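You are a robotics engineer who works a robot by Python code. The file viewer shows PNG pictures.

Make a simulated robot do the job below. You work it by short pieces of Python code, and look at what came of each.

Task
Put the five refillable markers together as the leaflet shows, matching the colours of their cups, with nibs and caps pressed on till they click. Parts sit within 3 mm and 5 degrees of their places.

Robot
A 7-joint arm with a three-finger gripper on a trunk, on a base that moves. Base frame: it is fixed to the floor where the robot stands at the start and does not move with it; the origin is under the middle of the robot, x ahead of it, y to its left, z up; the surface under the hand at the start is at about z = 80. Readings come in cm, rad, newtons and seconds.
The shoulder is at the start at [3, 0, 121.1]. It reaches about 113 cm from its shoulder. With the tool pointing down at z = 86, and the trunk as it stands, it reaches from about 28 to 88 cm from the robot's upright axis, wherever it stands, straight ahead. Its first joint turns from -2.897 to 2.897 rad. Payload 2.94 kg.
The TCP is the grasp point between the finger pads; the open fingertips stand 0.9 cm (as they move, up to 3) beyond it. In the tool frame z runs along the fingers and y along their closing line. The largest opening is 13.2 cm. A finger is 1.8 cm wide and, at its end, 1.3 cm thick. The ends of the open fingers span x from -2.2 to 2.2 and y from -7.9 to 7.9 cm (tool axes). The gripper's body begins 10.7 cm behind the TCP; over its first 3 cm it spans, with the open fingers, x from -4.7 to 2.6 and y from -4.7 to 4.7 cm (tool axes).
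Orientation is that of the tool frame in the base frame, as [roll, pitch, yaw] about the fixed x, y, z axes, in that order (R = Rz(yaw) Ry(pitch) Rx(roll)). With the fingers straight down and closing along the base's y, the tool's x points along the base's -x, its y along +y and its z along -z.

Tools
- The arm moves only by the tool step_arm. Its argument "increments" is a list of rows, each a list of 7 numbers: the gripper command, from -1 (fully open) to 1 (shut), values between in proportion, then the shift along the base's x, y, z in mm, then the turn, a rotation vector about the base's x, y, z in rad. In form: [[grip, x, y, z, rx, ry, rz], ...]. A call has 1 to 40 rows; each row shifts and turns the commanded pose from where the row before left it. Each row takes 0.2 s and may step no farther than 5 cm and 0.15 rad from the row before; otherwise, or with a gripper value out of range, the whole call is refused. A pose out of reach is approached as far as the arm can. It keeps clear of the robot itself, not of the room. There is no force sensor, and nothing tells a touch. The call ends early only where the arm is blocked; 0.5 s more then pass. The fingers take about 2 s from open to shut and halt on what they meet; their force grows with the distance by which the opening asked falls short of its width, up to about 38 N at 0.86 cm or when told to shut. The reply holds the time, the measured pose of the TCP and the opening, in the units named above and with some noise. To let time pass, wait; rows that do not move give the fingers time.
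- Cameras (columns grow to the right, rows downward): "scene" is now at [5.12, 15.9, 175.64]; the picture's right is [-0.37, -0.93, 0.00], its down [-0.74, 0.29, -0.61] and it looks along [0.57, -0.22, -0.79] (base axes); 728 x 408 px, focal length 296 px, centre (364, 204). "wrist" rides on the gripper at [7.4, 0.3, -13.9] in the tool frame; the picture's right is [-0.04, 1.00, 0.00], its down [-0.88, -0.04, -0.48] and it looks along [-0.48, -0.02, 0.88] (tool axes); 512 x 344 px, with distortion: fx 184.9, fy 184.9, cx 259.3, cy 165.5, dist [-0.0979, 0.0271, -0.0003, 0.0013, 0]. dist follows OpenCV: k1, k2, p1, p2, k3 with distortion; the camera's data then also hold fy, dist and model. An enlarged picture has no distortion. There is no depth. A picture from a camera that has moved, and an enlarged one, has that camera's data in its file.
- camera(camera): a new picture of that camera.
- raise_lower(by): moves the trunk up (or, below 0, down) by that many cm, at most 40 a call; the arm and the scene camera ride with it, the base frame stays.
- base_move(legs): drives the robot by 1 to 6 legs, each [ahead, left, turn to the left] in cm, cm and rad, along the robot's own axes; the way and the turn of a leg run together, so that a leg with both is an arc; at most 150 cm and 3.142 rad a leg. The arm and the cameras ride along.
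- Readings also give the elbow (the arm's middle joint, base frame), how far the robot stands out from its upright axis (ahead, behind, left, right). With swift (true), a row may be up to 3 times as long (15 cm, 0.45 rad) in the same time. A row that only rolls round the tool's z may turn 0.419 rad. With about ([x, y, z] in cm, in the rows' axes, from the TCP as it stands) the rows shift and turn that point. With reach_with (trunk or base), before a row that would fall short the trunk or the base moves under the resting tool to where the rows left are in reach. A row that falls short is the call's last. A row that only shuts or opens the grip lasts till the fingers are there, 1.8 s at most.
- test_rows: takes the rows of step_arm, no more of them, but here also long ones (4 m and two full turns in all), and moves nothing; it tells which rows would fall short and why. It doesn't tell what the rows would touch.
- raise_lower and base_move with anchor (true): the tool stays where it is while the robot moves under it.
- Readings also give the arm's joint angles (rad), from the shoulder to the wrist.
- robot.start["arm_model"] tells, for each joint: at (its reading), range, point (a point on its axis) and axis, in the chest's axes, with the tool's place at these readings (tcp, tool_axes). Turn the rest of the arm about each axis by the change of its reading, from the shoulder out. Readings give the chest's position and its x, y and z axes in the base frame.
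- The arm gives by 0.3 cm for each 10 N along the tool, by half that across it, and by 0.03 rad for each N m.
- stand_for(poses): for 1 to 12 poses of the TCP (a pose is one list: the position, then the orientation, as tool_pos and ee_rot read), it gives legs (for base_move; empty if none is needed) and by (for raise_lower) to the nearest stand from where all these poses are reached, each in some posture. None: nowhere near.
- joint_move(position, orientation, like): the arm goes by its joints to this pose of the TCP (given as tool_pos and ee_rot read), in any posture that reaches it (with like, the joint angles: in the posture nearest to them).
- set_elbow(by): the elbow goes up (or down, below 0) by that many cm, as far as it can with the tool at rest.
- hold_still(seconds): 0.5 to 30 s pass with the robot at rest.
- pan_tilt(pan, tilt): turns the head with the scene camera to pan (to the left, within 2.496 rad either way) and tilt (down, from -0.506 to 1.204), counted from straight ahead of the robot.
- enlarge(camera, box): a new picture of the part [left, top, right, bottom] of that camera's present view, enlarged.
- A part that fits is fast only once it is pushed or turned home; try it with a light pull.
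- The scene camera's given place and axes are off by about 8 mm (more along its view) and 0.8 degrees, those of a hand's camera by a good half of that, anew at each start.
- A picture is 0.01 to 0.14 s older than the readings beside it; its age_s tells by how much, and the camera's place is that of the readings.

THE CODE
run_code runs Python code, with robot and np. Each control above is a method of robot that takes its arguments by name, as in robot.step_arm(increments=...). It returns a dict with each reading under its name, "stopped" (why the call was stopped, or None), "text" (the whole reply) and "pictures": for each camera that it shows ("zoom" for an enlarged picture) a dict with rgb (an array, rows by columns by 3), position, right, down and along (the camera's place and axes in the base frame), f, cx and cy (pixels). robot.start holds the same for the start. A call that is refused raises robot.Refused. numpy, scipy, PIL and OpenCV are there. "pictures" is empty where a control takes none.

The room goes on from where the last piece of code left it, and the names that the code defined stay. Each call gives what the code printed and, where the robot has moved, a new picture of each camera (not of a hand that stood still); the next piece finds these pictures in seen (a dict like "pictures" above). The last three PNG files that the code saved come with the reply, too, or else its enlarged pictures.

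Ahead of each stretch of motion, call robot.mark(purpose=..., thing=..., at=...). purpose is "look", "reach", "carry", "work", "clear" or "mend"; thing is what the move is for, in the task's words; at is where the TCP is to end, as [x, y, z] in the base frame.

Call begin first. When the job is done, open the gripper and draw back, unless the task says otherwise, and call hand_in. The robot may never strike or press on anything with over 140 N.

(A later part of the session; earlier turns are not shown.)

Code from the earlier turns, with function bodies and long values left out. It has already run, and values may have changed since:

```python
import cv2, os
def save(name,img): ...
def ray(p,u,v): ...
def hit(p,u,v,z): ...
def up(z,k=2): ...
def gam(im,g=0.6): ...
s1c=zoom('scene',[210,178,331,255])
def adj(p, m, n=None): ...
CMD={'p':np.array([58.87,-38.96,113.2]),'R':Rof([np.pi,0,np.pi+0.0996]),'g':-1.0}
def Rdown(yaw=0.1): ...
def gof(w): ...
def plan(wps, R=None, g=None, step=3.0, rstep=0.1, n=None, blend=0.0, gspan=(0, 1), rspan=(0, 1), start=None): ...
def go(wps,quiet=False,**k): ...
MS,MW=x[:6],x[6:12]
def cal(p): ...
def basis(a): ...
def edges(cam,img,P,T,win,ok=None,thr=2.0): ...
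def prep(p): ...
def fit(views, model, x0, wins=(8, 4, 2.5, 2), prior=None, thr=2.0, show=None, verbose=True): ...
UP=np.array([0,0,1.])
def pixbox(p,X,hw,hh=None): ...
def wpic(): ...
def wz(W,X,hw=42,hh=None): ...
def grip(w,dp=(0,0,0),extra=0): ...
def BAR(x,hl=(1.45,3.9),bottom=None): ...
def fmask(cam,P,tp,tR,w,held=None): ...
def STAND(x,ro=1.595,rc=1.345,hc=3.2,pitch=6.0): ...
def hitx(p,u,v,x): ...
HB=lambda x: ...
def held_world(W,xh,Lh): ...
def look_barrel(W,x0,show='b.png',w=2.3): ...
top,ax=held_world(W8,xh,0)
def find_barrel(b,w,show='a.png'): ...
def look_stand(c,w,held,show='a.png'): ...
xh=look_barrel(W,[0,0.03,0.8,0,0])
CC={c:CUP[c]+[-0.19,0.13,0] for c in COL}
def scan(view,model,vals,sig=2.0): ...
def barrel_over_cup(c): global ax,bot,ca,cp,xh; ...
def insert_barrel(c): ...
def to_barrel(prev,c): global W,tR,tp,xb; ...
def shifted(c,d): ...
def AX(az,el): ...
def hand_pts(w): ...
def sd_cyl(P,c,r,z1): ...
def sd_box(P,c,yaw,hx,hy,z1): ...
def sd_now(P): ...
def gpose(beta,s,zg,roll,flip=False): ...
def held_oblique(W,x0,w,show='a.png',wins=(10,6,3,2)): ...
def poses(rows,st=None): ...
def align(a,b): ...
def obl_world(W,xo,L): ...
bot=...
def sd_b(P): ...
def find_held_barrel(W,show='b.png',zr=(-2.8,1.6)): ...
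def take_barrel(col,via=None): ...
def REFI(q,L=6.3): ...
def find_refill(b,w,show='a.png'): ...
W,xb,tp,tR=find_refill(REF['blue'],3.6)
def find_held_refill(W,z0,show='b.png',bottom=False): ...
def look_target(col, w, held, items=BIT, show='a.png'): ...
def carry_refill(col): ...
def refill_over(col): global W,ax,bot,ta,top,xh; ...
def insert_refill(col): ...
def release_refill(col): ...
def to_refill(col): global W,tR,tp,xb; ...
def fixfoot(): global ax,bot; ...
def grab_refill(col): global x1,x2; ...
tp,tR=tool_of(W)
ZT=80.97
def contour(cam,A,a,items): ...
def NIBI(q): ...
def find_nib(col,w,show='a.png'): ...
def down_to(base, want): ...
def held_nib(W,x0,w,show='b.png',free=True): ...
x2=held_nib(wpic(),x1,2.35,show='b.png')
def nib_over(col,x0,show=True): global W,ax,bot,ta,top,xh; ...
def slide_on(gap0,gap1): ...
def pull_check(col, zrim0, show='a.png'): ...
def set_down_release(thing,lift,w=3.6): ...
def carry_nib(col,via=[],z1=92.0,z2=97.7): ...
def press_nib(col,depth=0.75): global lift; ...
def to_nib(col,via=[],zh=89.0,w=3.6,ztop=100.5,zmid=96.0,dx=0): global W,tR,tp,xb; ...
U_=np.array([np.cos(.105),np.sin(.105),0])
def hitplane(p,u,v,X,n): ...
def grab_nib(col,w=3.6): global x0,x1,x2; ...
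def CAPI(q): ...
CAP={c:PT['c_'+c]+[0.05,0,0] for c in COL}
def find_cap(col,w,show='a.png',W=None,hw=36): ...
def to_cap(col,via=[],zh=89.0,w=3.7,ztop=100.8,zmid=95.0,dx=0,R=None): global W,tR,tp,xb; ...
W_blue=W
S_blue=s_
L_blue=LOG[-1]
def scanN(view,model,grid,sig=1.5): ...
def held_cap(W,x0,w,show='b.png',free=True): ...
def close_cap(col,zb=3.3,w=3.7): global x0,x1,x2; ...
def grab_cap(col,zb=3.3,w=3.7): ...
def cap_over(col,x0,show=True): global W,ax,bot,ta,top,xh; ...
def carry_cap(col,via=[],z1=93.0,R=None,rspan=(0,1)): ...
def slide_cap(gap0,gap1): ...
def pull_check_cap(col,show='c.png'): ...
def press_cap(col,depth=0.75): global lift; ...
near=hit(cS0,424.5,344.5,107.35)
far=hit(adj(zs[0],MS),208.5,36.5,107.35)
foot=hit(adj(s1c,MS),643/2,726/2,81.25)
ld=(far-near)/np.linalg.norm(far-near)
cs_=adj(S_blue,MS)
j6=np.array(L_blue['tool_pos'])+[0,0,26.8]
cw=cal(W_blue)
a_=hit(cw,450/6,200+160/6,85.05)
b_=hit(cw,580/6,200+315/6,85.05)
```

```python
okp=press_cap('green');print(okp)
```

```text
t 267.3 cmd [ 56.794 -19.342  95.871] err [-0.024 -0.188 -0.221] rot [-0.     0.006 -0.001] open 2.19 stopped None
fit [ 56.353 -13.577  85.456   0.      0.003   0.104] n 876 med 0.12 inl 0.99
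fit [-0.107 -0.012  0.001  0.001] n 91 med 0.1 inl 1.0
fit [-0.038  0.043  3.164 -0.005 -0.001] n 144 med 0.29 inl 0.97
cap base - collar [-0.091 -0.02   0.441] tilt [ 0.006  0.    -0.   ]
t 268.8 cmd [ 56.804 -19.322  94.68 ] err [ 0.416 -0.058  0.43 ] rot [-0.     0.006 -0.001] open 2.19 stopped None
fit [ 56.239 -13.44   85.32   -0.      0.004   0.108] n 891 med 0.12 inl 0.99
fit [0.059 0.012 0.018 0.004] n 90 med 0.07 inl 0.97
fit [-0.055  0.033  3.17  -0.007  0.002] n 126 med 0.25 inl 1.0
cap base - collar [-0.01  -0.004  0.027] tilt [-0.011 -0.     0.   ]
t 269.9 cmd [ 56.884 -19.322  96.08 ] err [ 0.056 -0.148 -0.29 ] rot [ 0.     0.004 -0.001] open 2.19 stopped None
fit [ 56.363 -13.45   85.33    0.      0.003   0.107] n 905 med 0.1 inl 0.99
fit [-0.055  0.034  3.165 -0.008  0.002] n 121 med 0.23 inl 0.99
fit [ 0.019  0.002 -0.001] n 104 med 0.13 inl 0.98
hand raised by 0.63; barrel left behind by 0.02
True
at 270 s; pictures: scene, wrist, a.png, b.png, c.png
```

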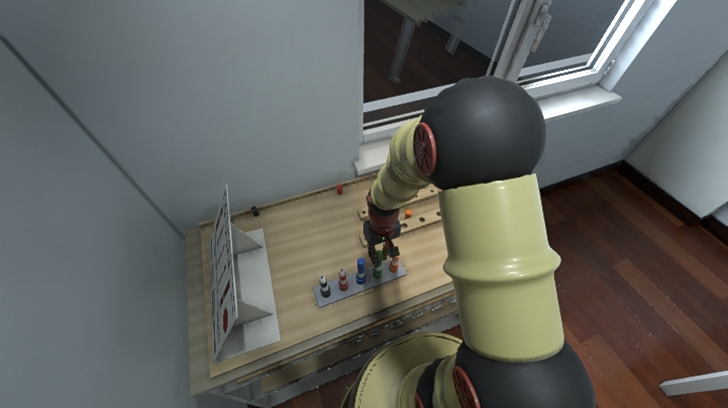

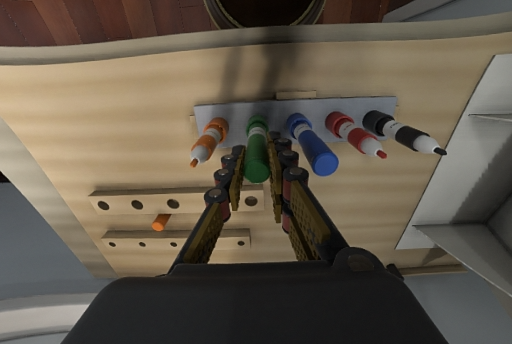

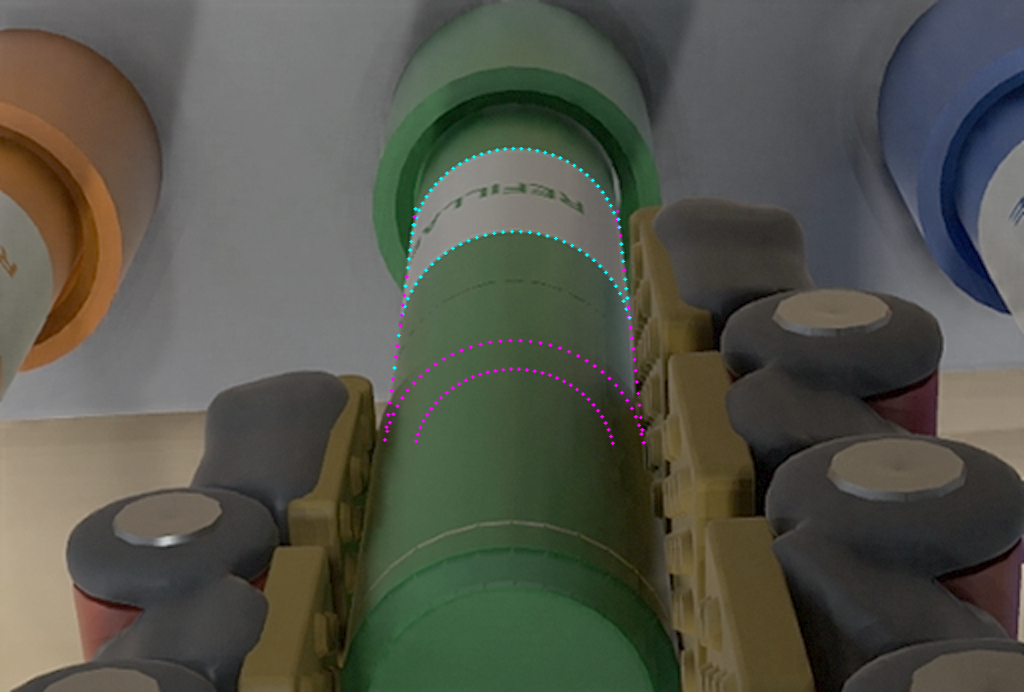

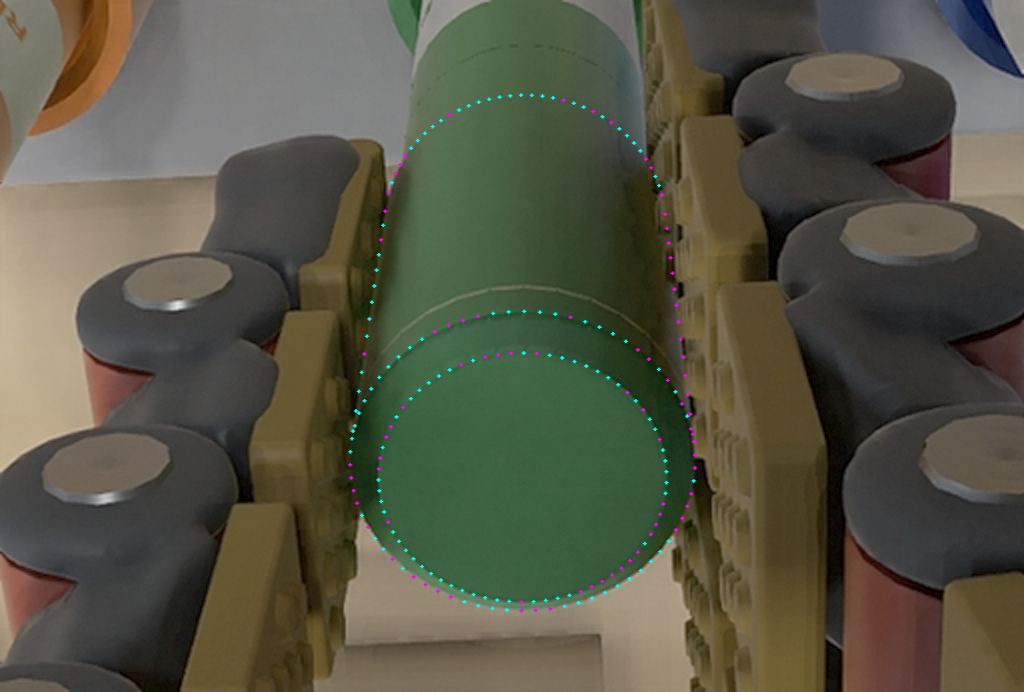

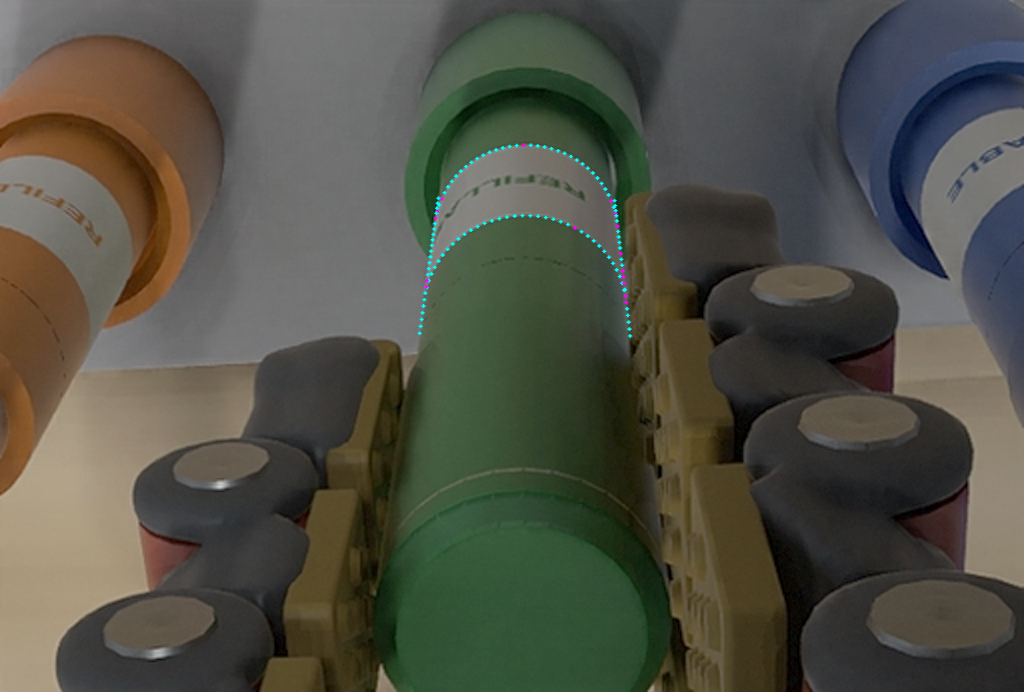

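```python
set_down_release('green cap',0.65,w=3.7)
to_cap('red',ztop=102.3,zmid=94.5,dx=-0.05)
assert np.linalg.norm((xb-tp)[:2])<0.5
grab_cap('red',zb=3.4);carry_cap('red',z1=93)
```

```text
t 270.6 cmd [ 56.884 -19.322  95.43 ] err [-0.064 -0.148 -0.19 ] rot [ 0.     0.004 -0.001] open 2.19 stopped None
t 271.5 cmd [ 56.884 -19.322  95.43 ] err [ 0.076 -0.128 -0.29 ] rot [-0.     0.006 -0.001] open 3.7 stopped None
t 276.3 cmd [ 95.954 -15.034  89.   ] err [-0.024 -0.236 -0.19 ] rot [-0.     0.006 -0.001] open 3.7 stopped None
fit [ 96.194 -15.275  81.142] n 148 med 0.18 inl 0.97
red cap [ 96.194 -15.275  81.142] in tool [-0.271  0.017  7.709]
t 277.4 cmd [ 96.116 -15.038  84.69 ] err [-0.066 -0.092 -0.21 ] rot [-0.     0.006 -0.001] open 3.7 stopped None
fit [-0.145 -0.024  3.459  0.007  0.   ] n 155 med 0.12 inl 0.98
t 278.9 cmd [ 96.116 -15.038  84.69 ] err [-0.086 -0.102 -0.2  ] rot [-0.006 -0.001 -0.   ] open 2.26 stopped None
fit [-0.197  0.016  3.454  0.007 -0.001] n 135 med 0.16 inl 0.97
t 279.7 cmd [ 96.116 -15.038  85.19 ] err [-0.046 -0.142 -0.29 ] rot [-0.006 -0.001 -0.   ] open 2.26 stopped None
fit [-0.19   0.017  3.453  0.005 -0.002] n 153 med 0.15 inl 0.95
t 284.8 cmd [55.569 -7.404 99.753] err [-0.059 -0.136 -0.173] rot [-0.004  0.006 -0.001] open 2.26 stopped None
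fit [ 56.369 -13.547  85.361  -0.001   0.002   0.107] n 923 med 0.12 inl 0.97
fit [-0.038 -0.077  0.004  0.   ] n 147 med 0.13 inl 0.99
fit [-0.213  0.015  3.521  0.005 -0.001] n 157 med 0.15 inl 0.95
cap base - collar [ 0.112 -0.037  3.982] tilt [-0.005  0.001  0.   ]
at 285 s; pictures: scene, wrist, c.png, a.png, b.png
```

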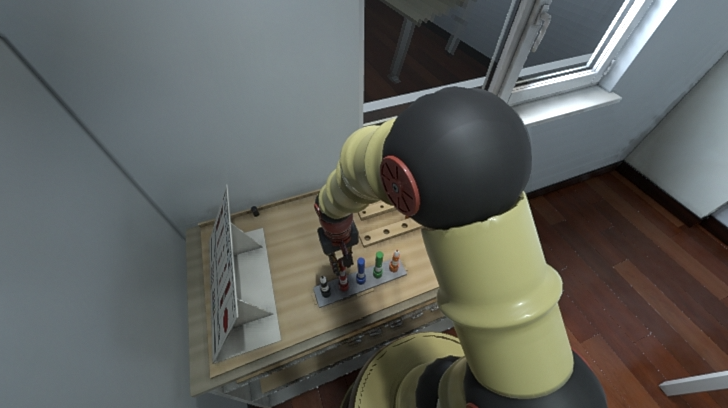

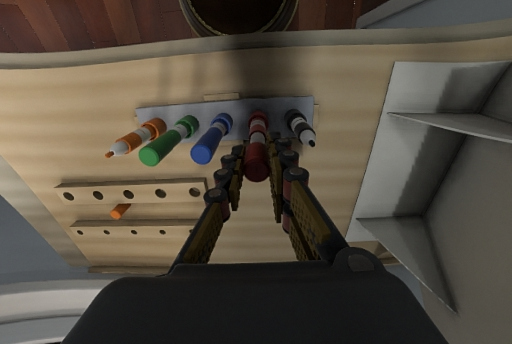

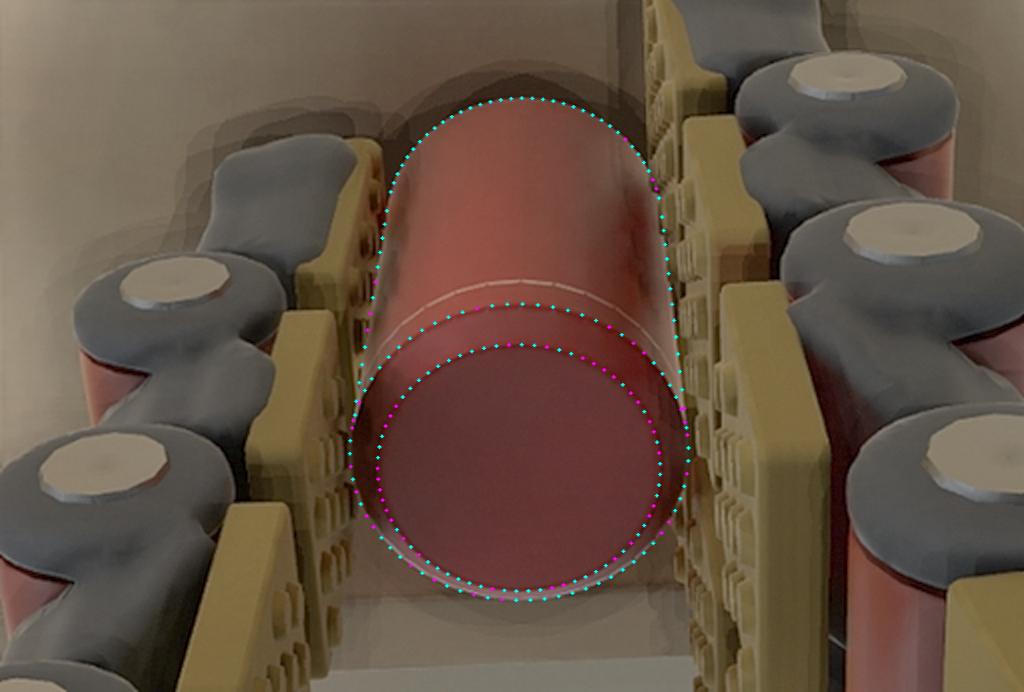

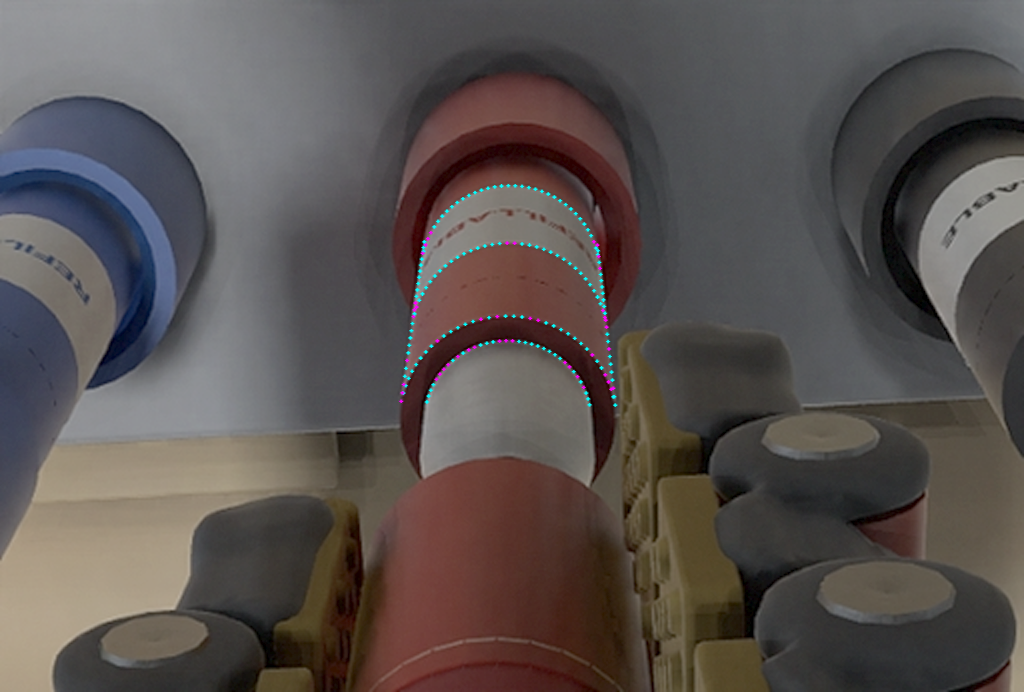

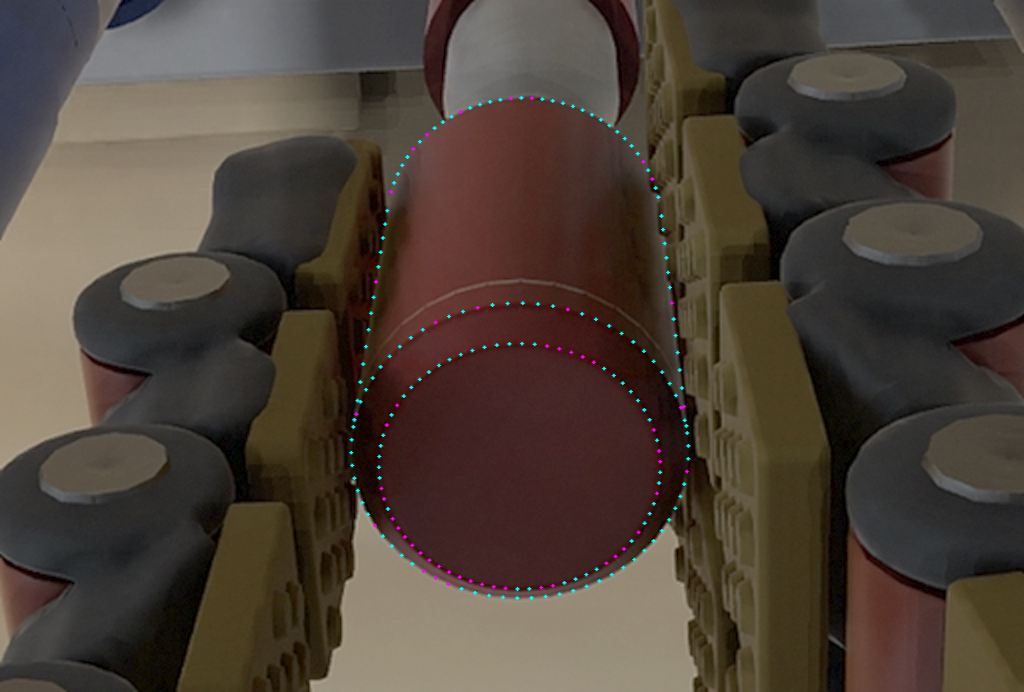

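```python
okp=press_cap('red');print(okp)
```

```text
t 286.4 cmd [55.457 -7.367 96.221] err [ 0.033 -0.293 -0.211] rot [-0.004  0.006 -0.001] open 2.26 stopped None
fit [ 56.413 -13.538  85.394  -0.      0.002   0.107] n 864 med 0.1 inl 0.98
fit [-0.046 -0.088  0.002 -0.   ] n 98 med 0.09 inl 0.99
fit [-0.207  0.015  3.517  0.004 -0.001] n 147 med 0.13 inl 0.94
cap base - collar [-0.005  0.047  0.483] tilt [-0.004  0.001  0.   ]
t 287.7 cmd [55.382 -7.415 94.988] err [ 0.238 -0.165  0.572] rot [-0.003  0.004 -0.001] open 2.26 stopped None
fit [ 56.396 -13.553  85.35   -0.001   0.002   0.106] n 870 med 0.11 inl 0.98
fit [ 0.03  -0.067  0.011  0.002] n 92 med 0.09 inl 0.98
fit [-0.205  0.017  3.518 -0.001 -0.002] n 146 med 0.14 inl 0.93
cap base - collar [-0.     0.001  0.002] tilt [-0.01  -0.002  0.   ]
t 288.8 cmd [55.462 -7.415 96.388] err [-0.012 -0.095 -0.278] rot [-0.003  0.004 -0.001] open 2.26 stopped None
fit [ 56.263 -13.67   85.415  -0.003   0.002   0.106] n 851 med 0.11 inl 0.99
fit [-0.206  0.016  3.516 -0.001 -0.002] n 150 med 0.18 inl 0.96
fit [ 0.04   0.001 -0.002] n 109 med 0.15 inl 0.97
hand raised by 0.58; barrel left behind by 0.04
True
at 289 s; pictures: scene, wrist, a.png, b.png, c.png
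```

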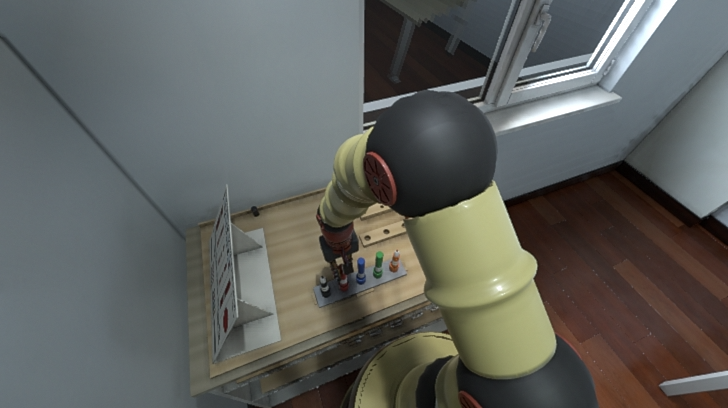

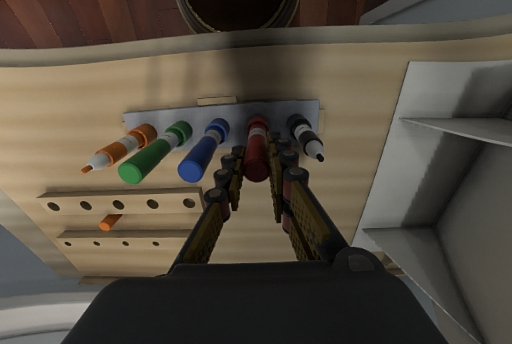

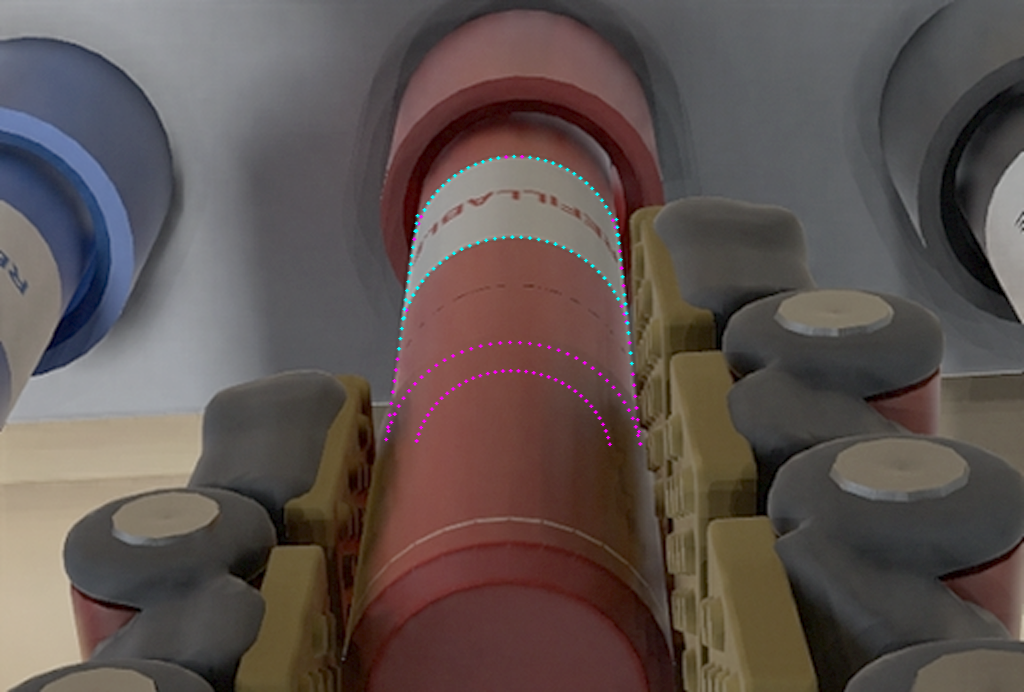

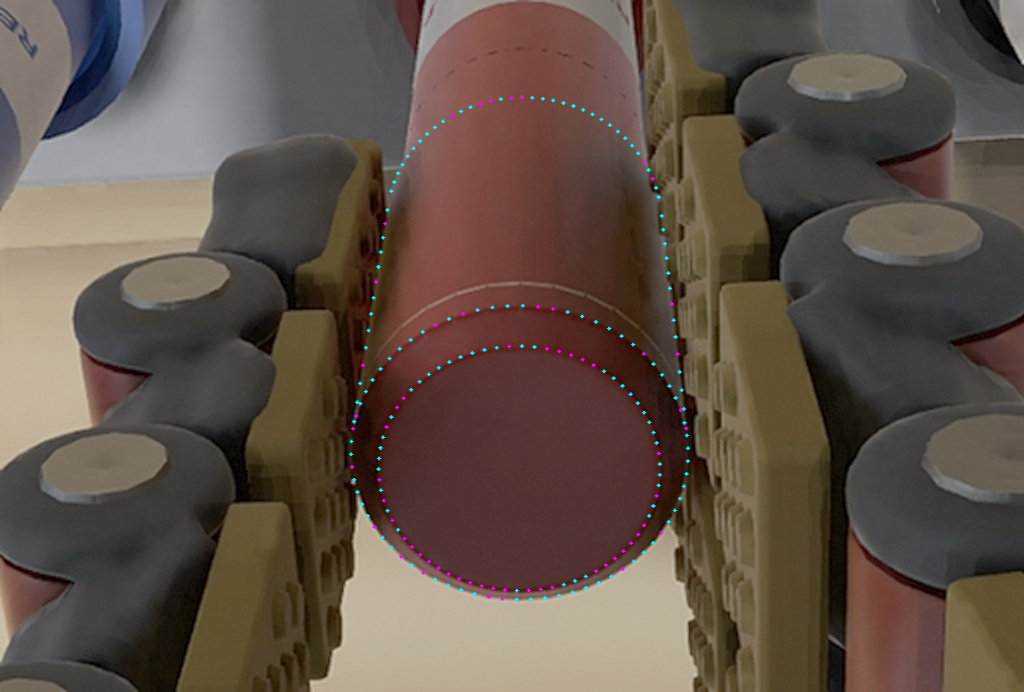

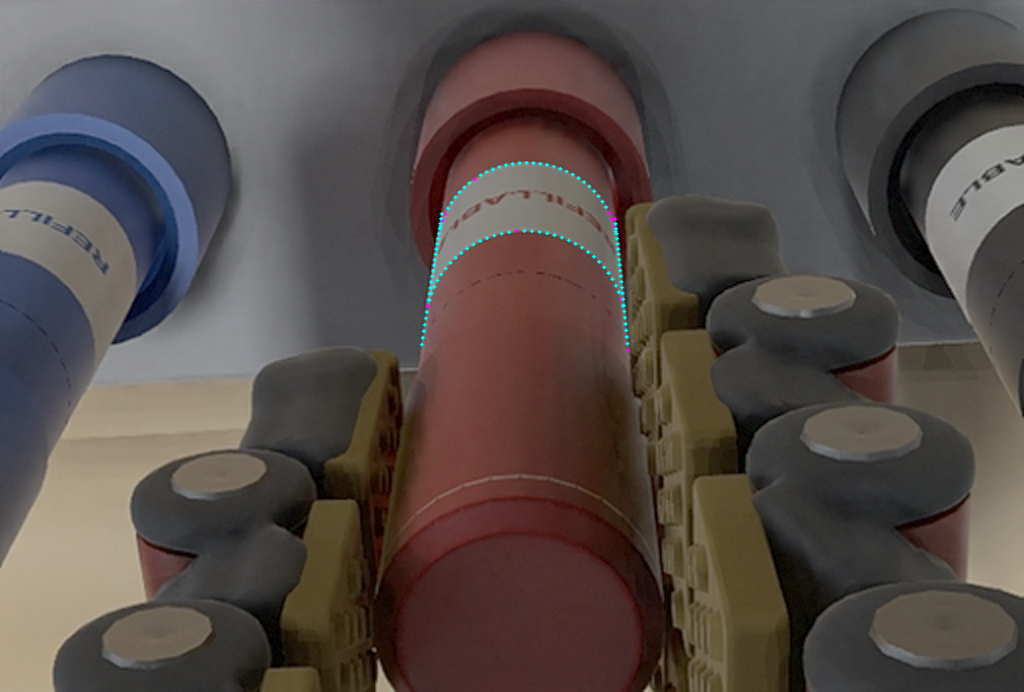

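```python
def sd_leaf(P):
    ld=(far-near)/np.linalg.norm(far-near);ny=np.cross(UP,ld);dn=ny*13.5+np.array([0,0,-26.2]);Ld=np.linalg.norm(dn);dn/=Ld
    Q=P-near;a=np.clip(Q@ld,0,np.linalg.norm(far-near)+.1);b=np.clip(Q@dn,0,Ld)
    return np.linalg.norm(Q-np.outer(a,ld)-np.outer(b,dn),axis=1)
def clear_black(p,Rm,w=3.7):
    H_=hand_pts(w);ex=[[x,y,z] for x in (3,5,7,9.5) for y in (-1.5,2.2) for z in (-12.5,-15,-17,-20 if x<6 else -17)]
    P=np.vstack([H_,ex])@Rm.T+p;j6=p-26.8*Rm[:,2];back=np.array([16.25,-18.6,j6[2]+8])-j6;back/=np.linalg.norm(back)
    A=np.array([p-t*Rm[:,2] for t in np.arange(17,27,1.)]);F_=np.array([j6+t*back for t in np.arange(0,45,2.)]);rf=np.interp(np.arange(0,45,2.),[0,8,16,45],[4.6,5,6.3,6.8])
    wall=lambda X:(np.array([106.41,-23.43,0])-X)@U_
    return [sd_leaf(P).min(),(sd_leaf(A)-4.5).min(),(sd_leaf(F_)-rf).min(),min(wall(P).min(),(wall(A)-4.6).min())]
b=CAP['black']+[-.15,.15,0]
for yaw in (0.1,0.3,0.45):
    st={'p':CMD['p']-[0,0,.62],'R':CMD['R'],'g':gof(3.7)}
    rows,e=plan([[55.46,-7.4,102.3],[91.5,11,93.5],[b[0],b[1],91.5],[b[0],b[1],89.2]],R=Rdown(yaw),blend=2.5,step=3.5,rspan=(.2,.75),start=st)
    rows2,e=plan([[b[0],b[1],86.2]],start=e)
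    print(yaw,np.min([clear_black(p_,R_) for p_,R_ in poses(rows+rows2,st)],0))
for dx in (0,0.4,0.8,1.5):
    rows,e=plan([[55.46,-7.4,102.3],[91.5,11,93.5],[b[0]+dx,b[1],91.5],[b[0]+dx,b[1],86.2]],R=Rdown(0.35),blend=2.5,step=3.5,rspan=(.2,.75))
    print(dx,robot.test_rows(increments=rows)['text'])
```

```text
0.1 [0.352 2.989 2.885 3.444]
0.3 [1.765 2.989 2.885 2.646]
0.45 [2.6   2.989 2.885 2.155]
0 every row is in reach
0.4 every row is in reach
0.8 every row is in reach
1.5 would fall short: row 20 (row 20: the arm is stretched; short by 0.8 cm and 0.0 rad; no clear posture reaches the last pose from here; it does with the base 10.0 cm ahead and 0.0 to the left; it does with the tool turned by [0.087, -0.244, 0.0] rad about the base axes; with reach_with the robot looks for a place from which the rows are in reach)
at 289 s; pictures: scene, wrist
```

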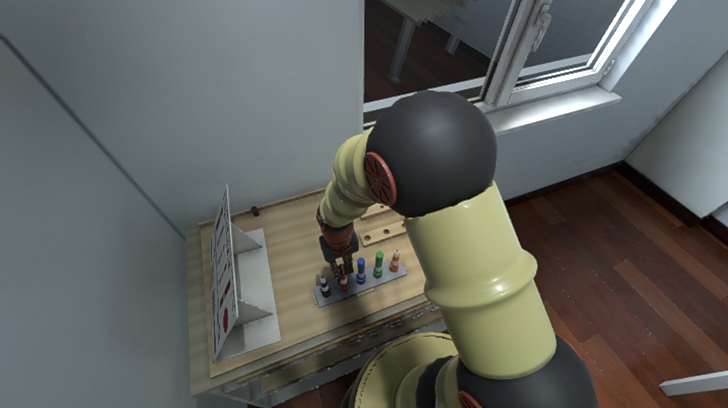

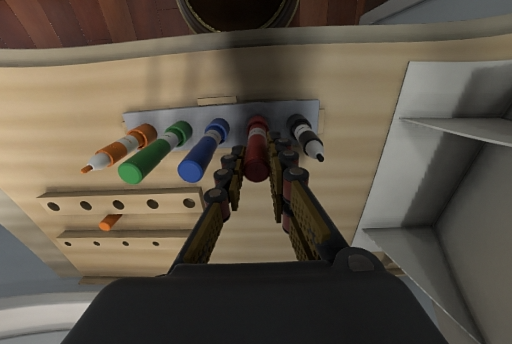

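```python
set_down_release('red cap',0.62,w=3.7)
robot.mark(purpose='reach',thing='black cap',at=[93.8,18.9,86.2])
p=CMD['p'].copy()
r=go([[p[0],p[1],102.4],[91.0,11,93.5],[b[0],b[1],91.5],[b[0],b[1],89.4]],R=Rdown(0.4),blend=2.5,step=3.0,rspan=(.2,.75))
print(r['text'])
W,xb,tp,tR=find_cap('black',3.7)
zl=wz(W,np.r_[CAP['black'][:2],ZT]+[1.2,0,1.5],70,48);save('b.png',gam(up(zl),.65))
```

```text
t 289.5 cmd [55.462 -7.415 95.768] err [-0.042 -0.265 -0.278] rot [-0.003  0.004 -0.001] open 2.26 stopped None
t 290.3 cmd [55.462 -7.415 95.768] err [ 0.058 -0.155 -0.218] rot [-0.004  0.006 -0.001] open 3.68 stopped None
t 296.2 cmd [93.72 19.05 89.4 ] err [-0.05 -0.3  -0.24] rot [-0.003  0.002 -0.001] open 3.68 stopped None
time: 296.2
tool_pos: [93.67, 18.75, 89.16]
ee_rot: [-3.14, -0.003, -2.743]
opening: 3.68
joint angles: [-0.351, 1.321, 0.093, 0.492, -0.002, 1.23, 0.051]
elbow: [56.64, 0.83, 126.27]
joints allow a turn about the tool's z of: [2.967, -2.967]
trunk travel left (down, up): [-27.5, 26.5]
robot x, y, heading: [13.54, -18.84, 0.099]
stands out: [88.9, 29.6, 34.9, 27.1]
chest position: [14.47, -18.33, 121.45]
chest axes: [[0.9951, 0.0991, -0.007], [-0.0991, 0.9951, -0.0033], [0.0067, 0.004, 1.0]]
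head pan, tilt: [-0.375, 0.909]
fit [93.752 18.833 81.074] n 126 med 0.29 inl 0.94
black cap [93.752 18.833 81.074] in tool [-0.212  0.041  7.972]
at 296 s; pictures: scene, wrist, a.png, b.png
```

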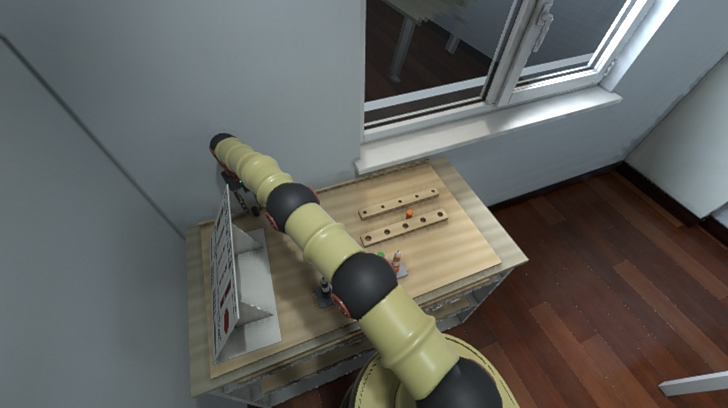

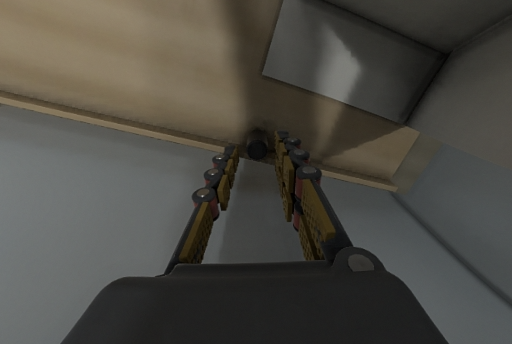

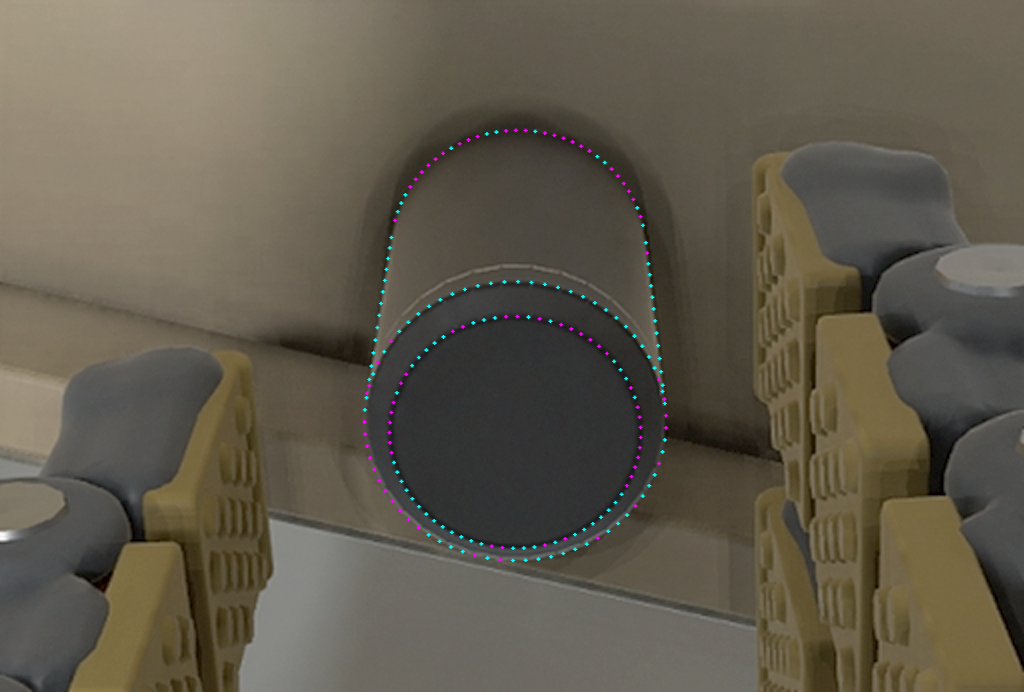

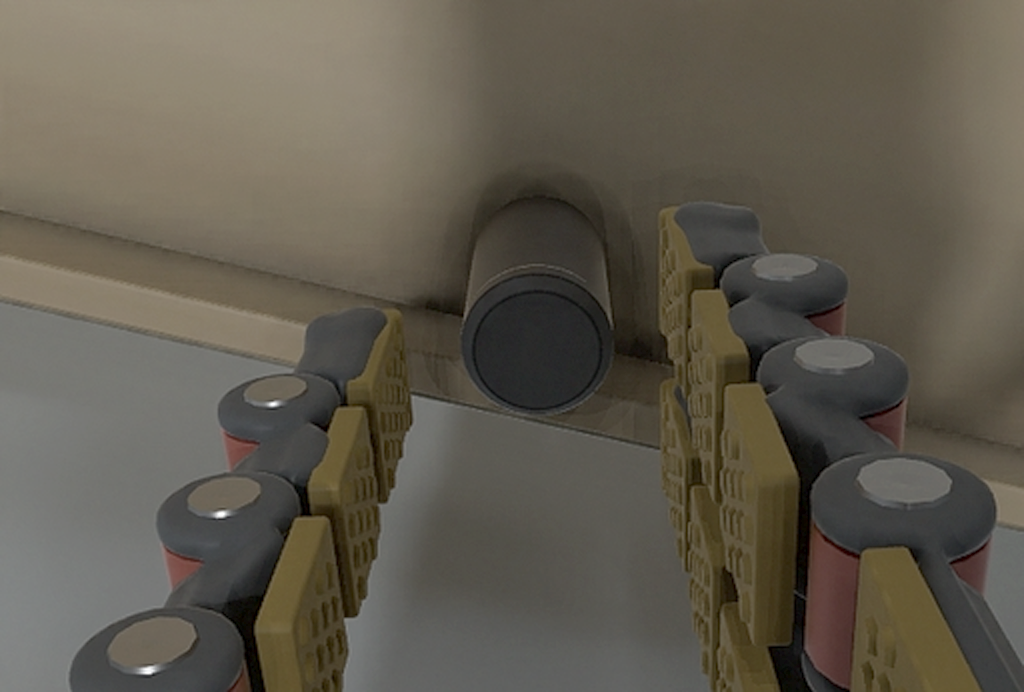

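```python
grab_cap('black',zb=5.35)
```

```text
t 297.1 cmd [93.823 19.102 86.778] err [ 0.207 -0.122 -0.078] rot [-0.003  0.002 -0.001] open 3.68 stopped None
fit [ 0.061 -0.04   5.717 -0.    -0.003] n 126 med 0.17 inl 0.97
t 298.3 cmd [93.745 19.016 86.778] err [ 0.165 -0.306 -0.208] rot [ 0.003  0.001 -0.   ] open 2.26 stopped None
fit [-0.148  0.02   5.578  0.004 -0.003] n 112 med 0.18 inl 0.93
t 299.1 cmd [93.745 19.016 87.278] err [ 0.035 -0.156 -0.238] rot [ 0.003  0.001 -0.   ] open 2.26 stopped None
fit [-0.155  0.016  5.598  0.003 -0.001] n 136 med 0.13 inl 0.99
at 299 s; pictures: scene, wrist, a.png, b.png, c.png
```

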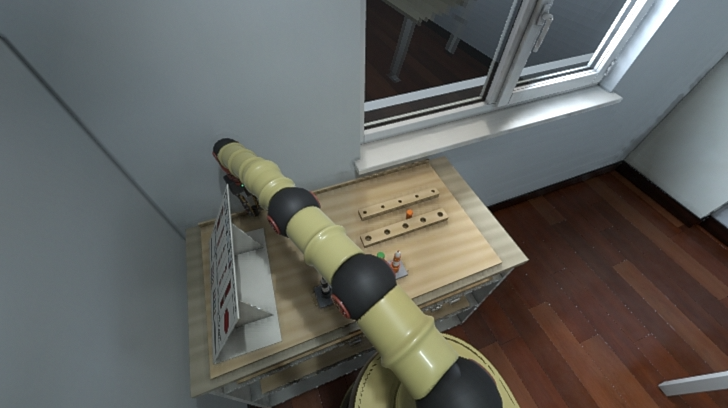

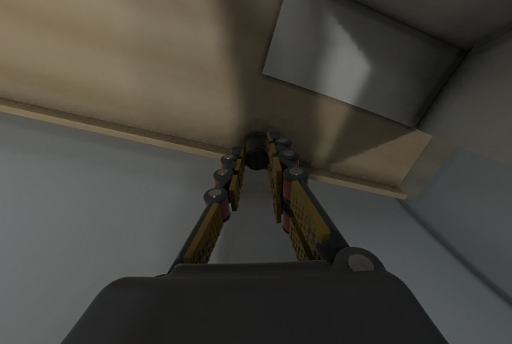

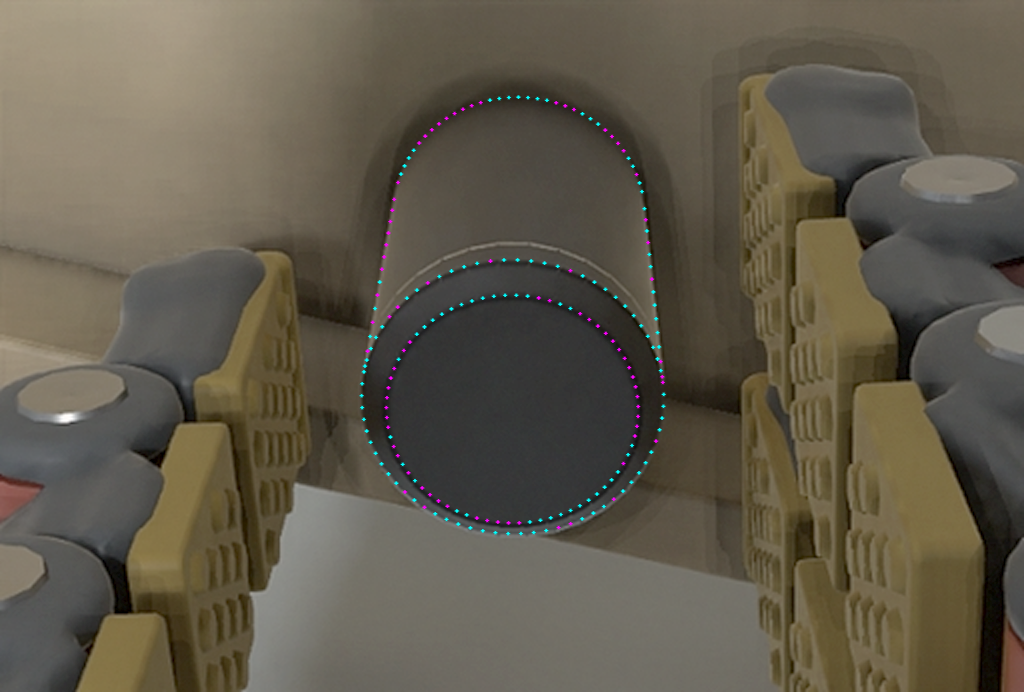

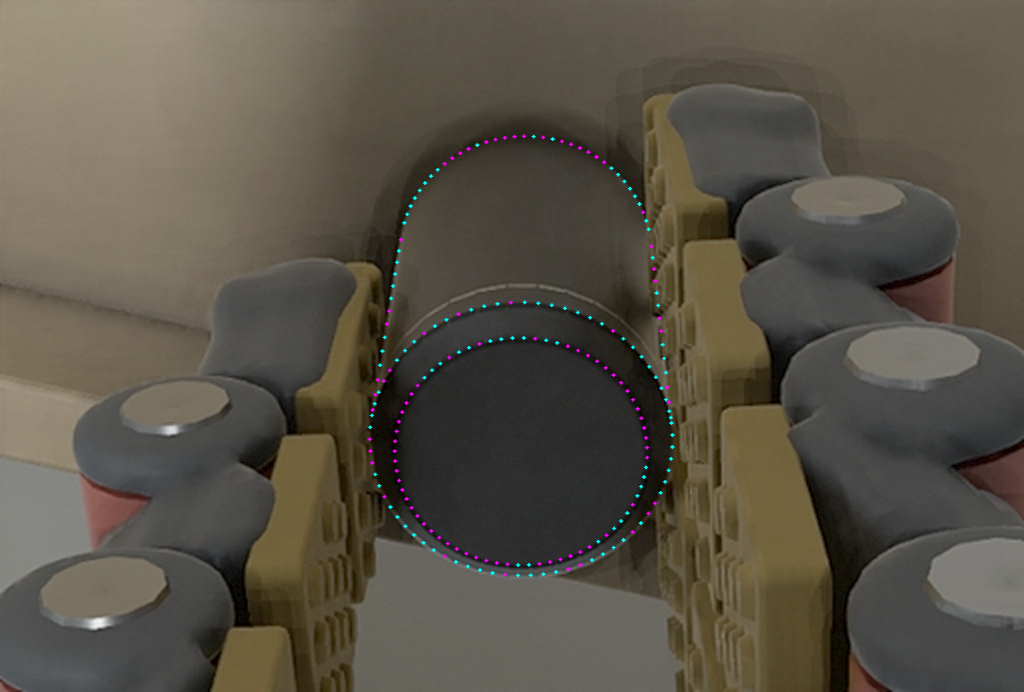

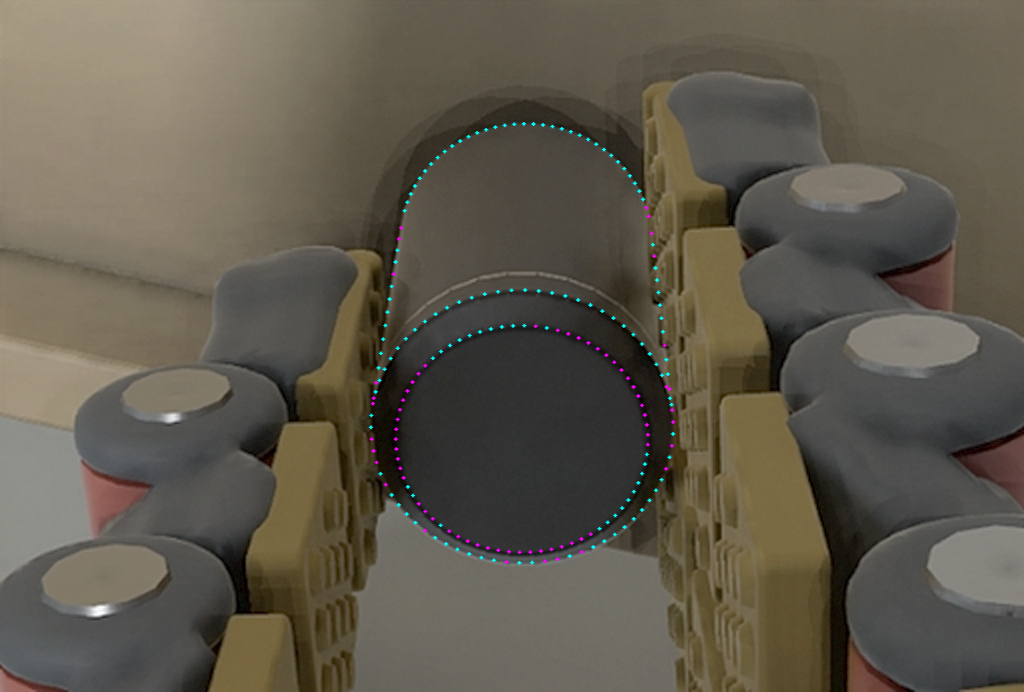

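```python
import inspect
col='black'
c=CC[col]+[0.02,0,0];p=CMD['p'].copy();zh=96.15+x2[2]+0.15
wps=[[p[0],p[1],91.5],[91,11,93.5],[c[0]+4,c[1]+.43,zh+1.6],[c[0],c[1],zh+1.6],[c[0],c[1],zh]]
rows,e=plan(wps,blend=2.5,step=3.3,R=Rdown(0.103),rspan=(.25,.8))
P=poses(rows)
print(len(rows),zh)
for q in P:
    print(np.round(q[0],1), np.round(np.arctan2(-q[1][0,1],q[1][1,1]),3), np.round(clear_black(q[0],q[1]),1))
```

```text
20 101.8981912084453
[93.7 19.  87.8] 0.4 [2.5 3.  4.2 2.3]
[93.7 19.  88.3] 0.4 [2.6 3.  4.6 2.3]
[93.7 19.  88.8] 0.4 [2.7 3.  5.1 2.3]
[93.7 18.9 89.4] 0.4 [2.6 3.  5.7 2.3]
[93.7 18.8 90. ] 0.4 [2.5 3.  6.2 2.4]
[93.6 18.7 90.6] 0.4 [2.5 3.  6.8 2.4]
[93.5 18.2 91. ] 0.4 [2.9 3.  7.4 2.7]
[93.3 17.7 91.5] 0.4 [2.8 3.1 7.9 2.9]
[93.1 17.1 91.9] 0.4 [2.6 3.3 8.5 3.1]
[92.8 16.4 92.1] 0.4 [2.7 3.5 8.9 3.5]
[92.6 15.6 92.3] 0.4 [2.8 3.7 9.3 3.8]
[92.3 14.9 92.5] 0.4 [3.1 4.1 9.8 4.1]
[92.  14.1 92.7] 0.4 [ 3.7  4.5 10.2  4.5]
[91.7 13.3 92.9] 0.4 [ 4.3  5.  10.7  4.9]
[91.4 12.4 93.2] 0.4 [ 4.9  5.6 11.3  5.3]
[90.8 11.8 93.4] 0.399 [ 5.2  5.9 11.7  6. ]
[90.1 11.1 93.7] 0.397 [ 5.6  6.3 12.1  6.7]
[89.5 10.5 94. ] 0.396 [ 6.   6.8 12.5  7.4]
[88.6 10.1 94.2] 0.385 [ 6.1  7.  12.8  8.4]
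[87.7  9.8 94.5] 0.375 [ 6.1  7.3 13.2  9.4]
[86.8  9.4 94.8] 0.364 [ 6.2  7.7 13.6 10.3]
[85.8  9.1 95.1] 0.354 [ 6.2  8.  14.  11.3]
[84.9  8.7 95.4] 0.343 [ 6.3  8.4 14.4 12.4]
[83.9  8.4 95.7] 0.332 [ 6.5  8.8 14.9 13.4]
[83.  8. 96.] 0.321 [ 6.8  9.2 15.3 14.4]
[82.   7.6 96.3] 0.31 [ 7.1  9.6 15.7 15.5]
[81.   7.3 96.6] 0.299 [ 7.4 10.  16.1 16.5]
[80.   6.9 96.9] 0.287 [ 7.8 10.4 16.6 17.6]
[79.1  6.5 97.2] 0.276 [ 8.1 10.8 17.  18.6]
[78.1  6.2 97.5] 0.265 [ 8.5 11.3 17.4 19.7]
[77.1  5.8 97.8] 0.254 [ 8.9 11.7 17.9 20.8]
[76.1  5.4 98.1] 0.243 [ 9.3 12.1 18.3 21.8]
[75.1  5.1 98.5] 0.231 [ 9.7 12.5 18.7 22.9]
[74.1  4.7 98.8] 0.22 [10.1 12.9 19.2 23.9]
[73.2  4.3 99.1] 0.209 [10.5 13.3 19.6 25. ]
[72.2  4.  99.4] 0.198 [10.9 13.7 20.  26. ]
[71.3  3.6 99.7] 0.187 [11.3 14.1 20.4 27.1]
[ 70.3   3.3 100. ] 0.176 [11.7 14.6 20.8 28.1]
[ 69.4   2.9 100.2] 0.166 [12.1 15.  21.3 29.1]
[ 68.4   2.6 100.5] 0.155 [12.5 15.4 21.7 30.1]
[ 67.5   2.2 100.8] 0.145 [12.9 15.7 22.1 31.1]
[ 66.6   1.9 101.1] 0.134 [13.3 16.1 22.5 32.1]
[ 65.8   1.5 101.4] 0.124 [13.7 16.5 22.8 33. ]
[ 64.9   1.2 101.6] 0.115 [13.9 16.9 23.2 34. ]
[ 64.    0.9 101.9] 0.105 [14.2 17.2 23.6 34.9]
[ 63.2   0.6 102.2] 0.104 [14.5 17.6 24.  35.7]
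[ 62.4   0.3 102.4] 0.104 [14.7 17.9 24.3 36.6]
[ 61.6  -0.  102.7] 0.103 [15.  18.3 24.7 37.4]
[ 60.9  -0.3 102.9] 0.103 [15.2 18.6 25.  38.2]
[ 60.1  -0.5 103.1] 0.103 [15.4 18.8 25.2 38.9]
[ 59.4  -0.8 103.3] 0.103 [15.6 19.1 25.5 39.7]
[ 58.6  -0.9 103.3] 0.103 [15.7 19.3 25.6 40.4]
[ 57.9  -1.  103.4] 0.103 [15.8 19.4 25.8 41.1]
[ 57.2  -1.2 103.5] 0.103 [15.9 19.5 25.9 41.9]
[ 56.6  -1.3 103.4] 0.103 [15.9 19.5 25.8 42.5]
[ 56.   -1.3 103.3] 0.103 [16.  19.5 25.8 43.1]
[ 55.4  -1.4 103.2] 0.103 [16.  19.4 25.7 43.7]
[ 55.3  -1.4 102.8] 0.103 [16.  19.2 25.4 43.9]
[ 55.1  -1.4 102.3] 0.103 [16.  19.  25.1 44. ]
[ 54.9  -1.4 101.9] 0.103 [16.  18.8 24.8 44.2]
at 299 s; pictures: none, as the robot has not moved
```

```python
robot.mark(purpose='carry',thing='black cap',at=[CC['black'][0],CC['black'][1],101.9])
carry_cap('black',via=[[91,11,93.5]],z1=91.5,R=Rdown(0.103),rspan=(.25,.8))
print(bot,top,xh)
```

```text
t 304.3 cmd [ 54.928  -1.439 101.898] err [ 0.072 -0.181 -0.258] rot [-0.003  0.002  0.002] open 2.26 stopped None
fit [ 56.298 -13.485  85.445  -0.      0.004   0.108] n 850 med 0.12 inl 0.98
fit [-0.074  0.02   0.003  0.   ] n 152 med 0.12 inl 0.98
fit [-0.13   0.028  5.536  0.004 -0.002] n 128 med 0.11 inl 0.93
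cap base - collar [ 0.14  -0.055  4.025] tilt [-0.008 -0.002  0.   ]
[55.101 -1.587 96.181] [54.961 -1.532 92.155] [-0.13   0.028  5.536  0.004 -0.002]
at 304 s; pictures: scene, wrist, a.png, b.png
```

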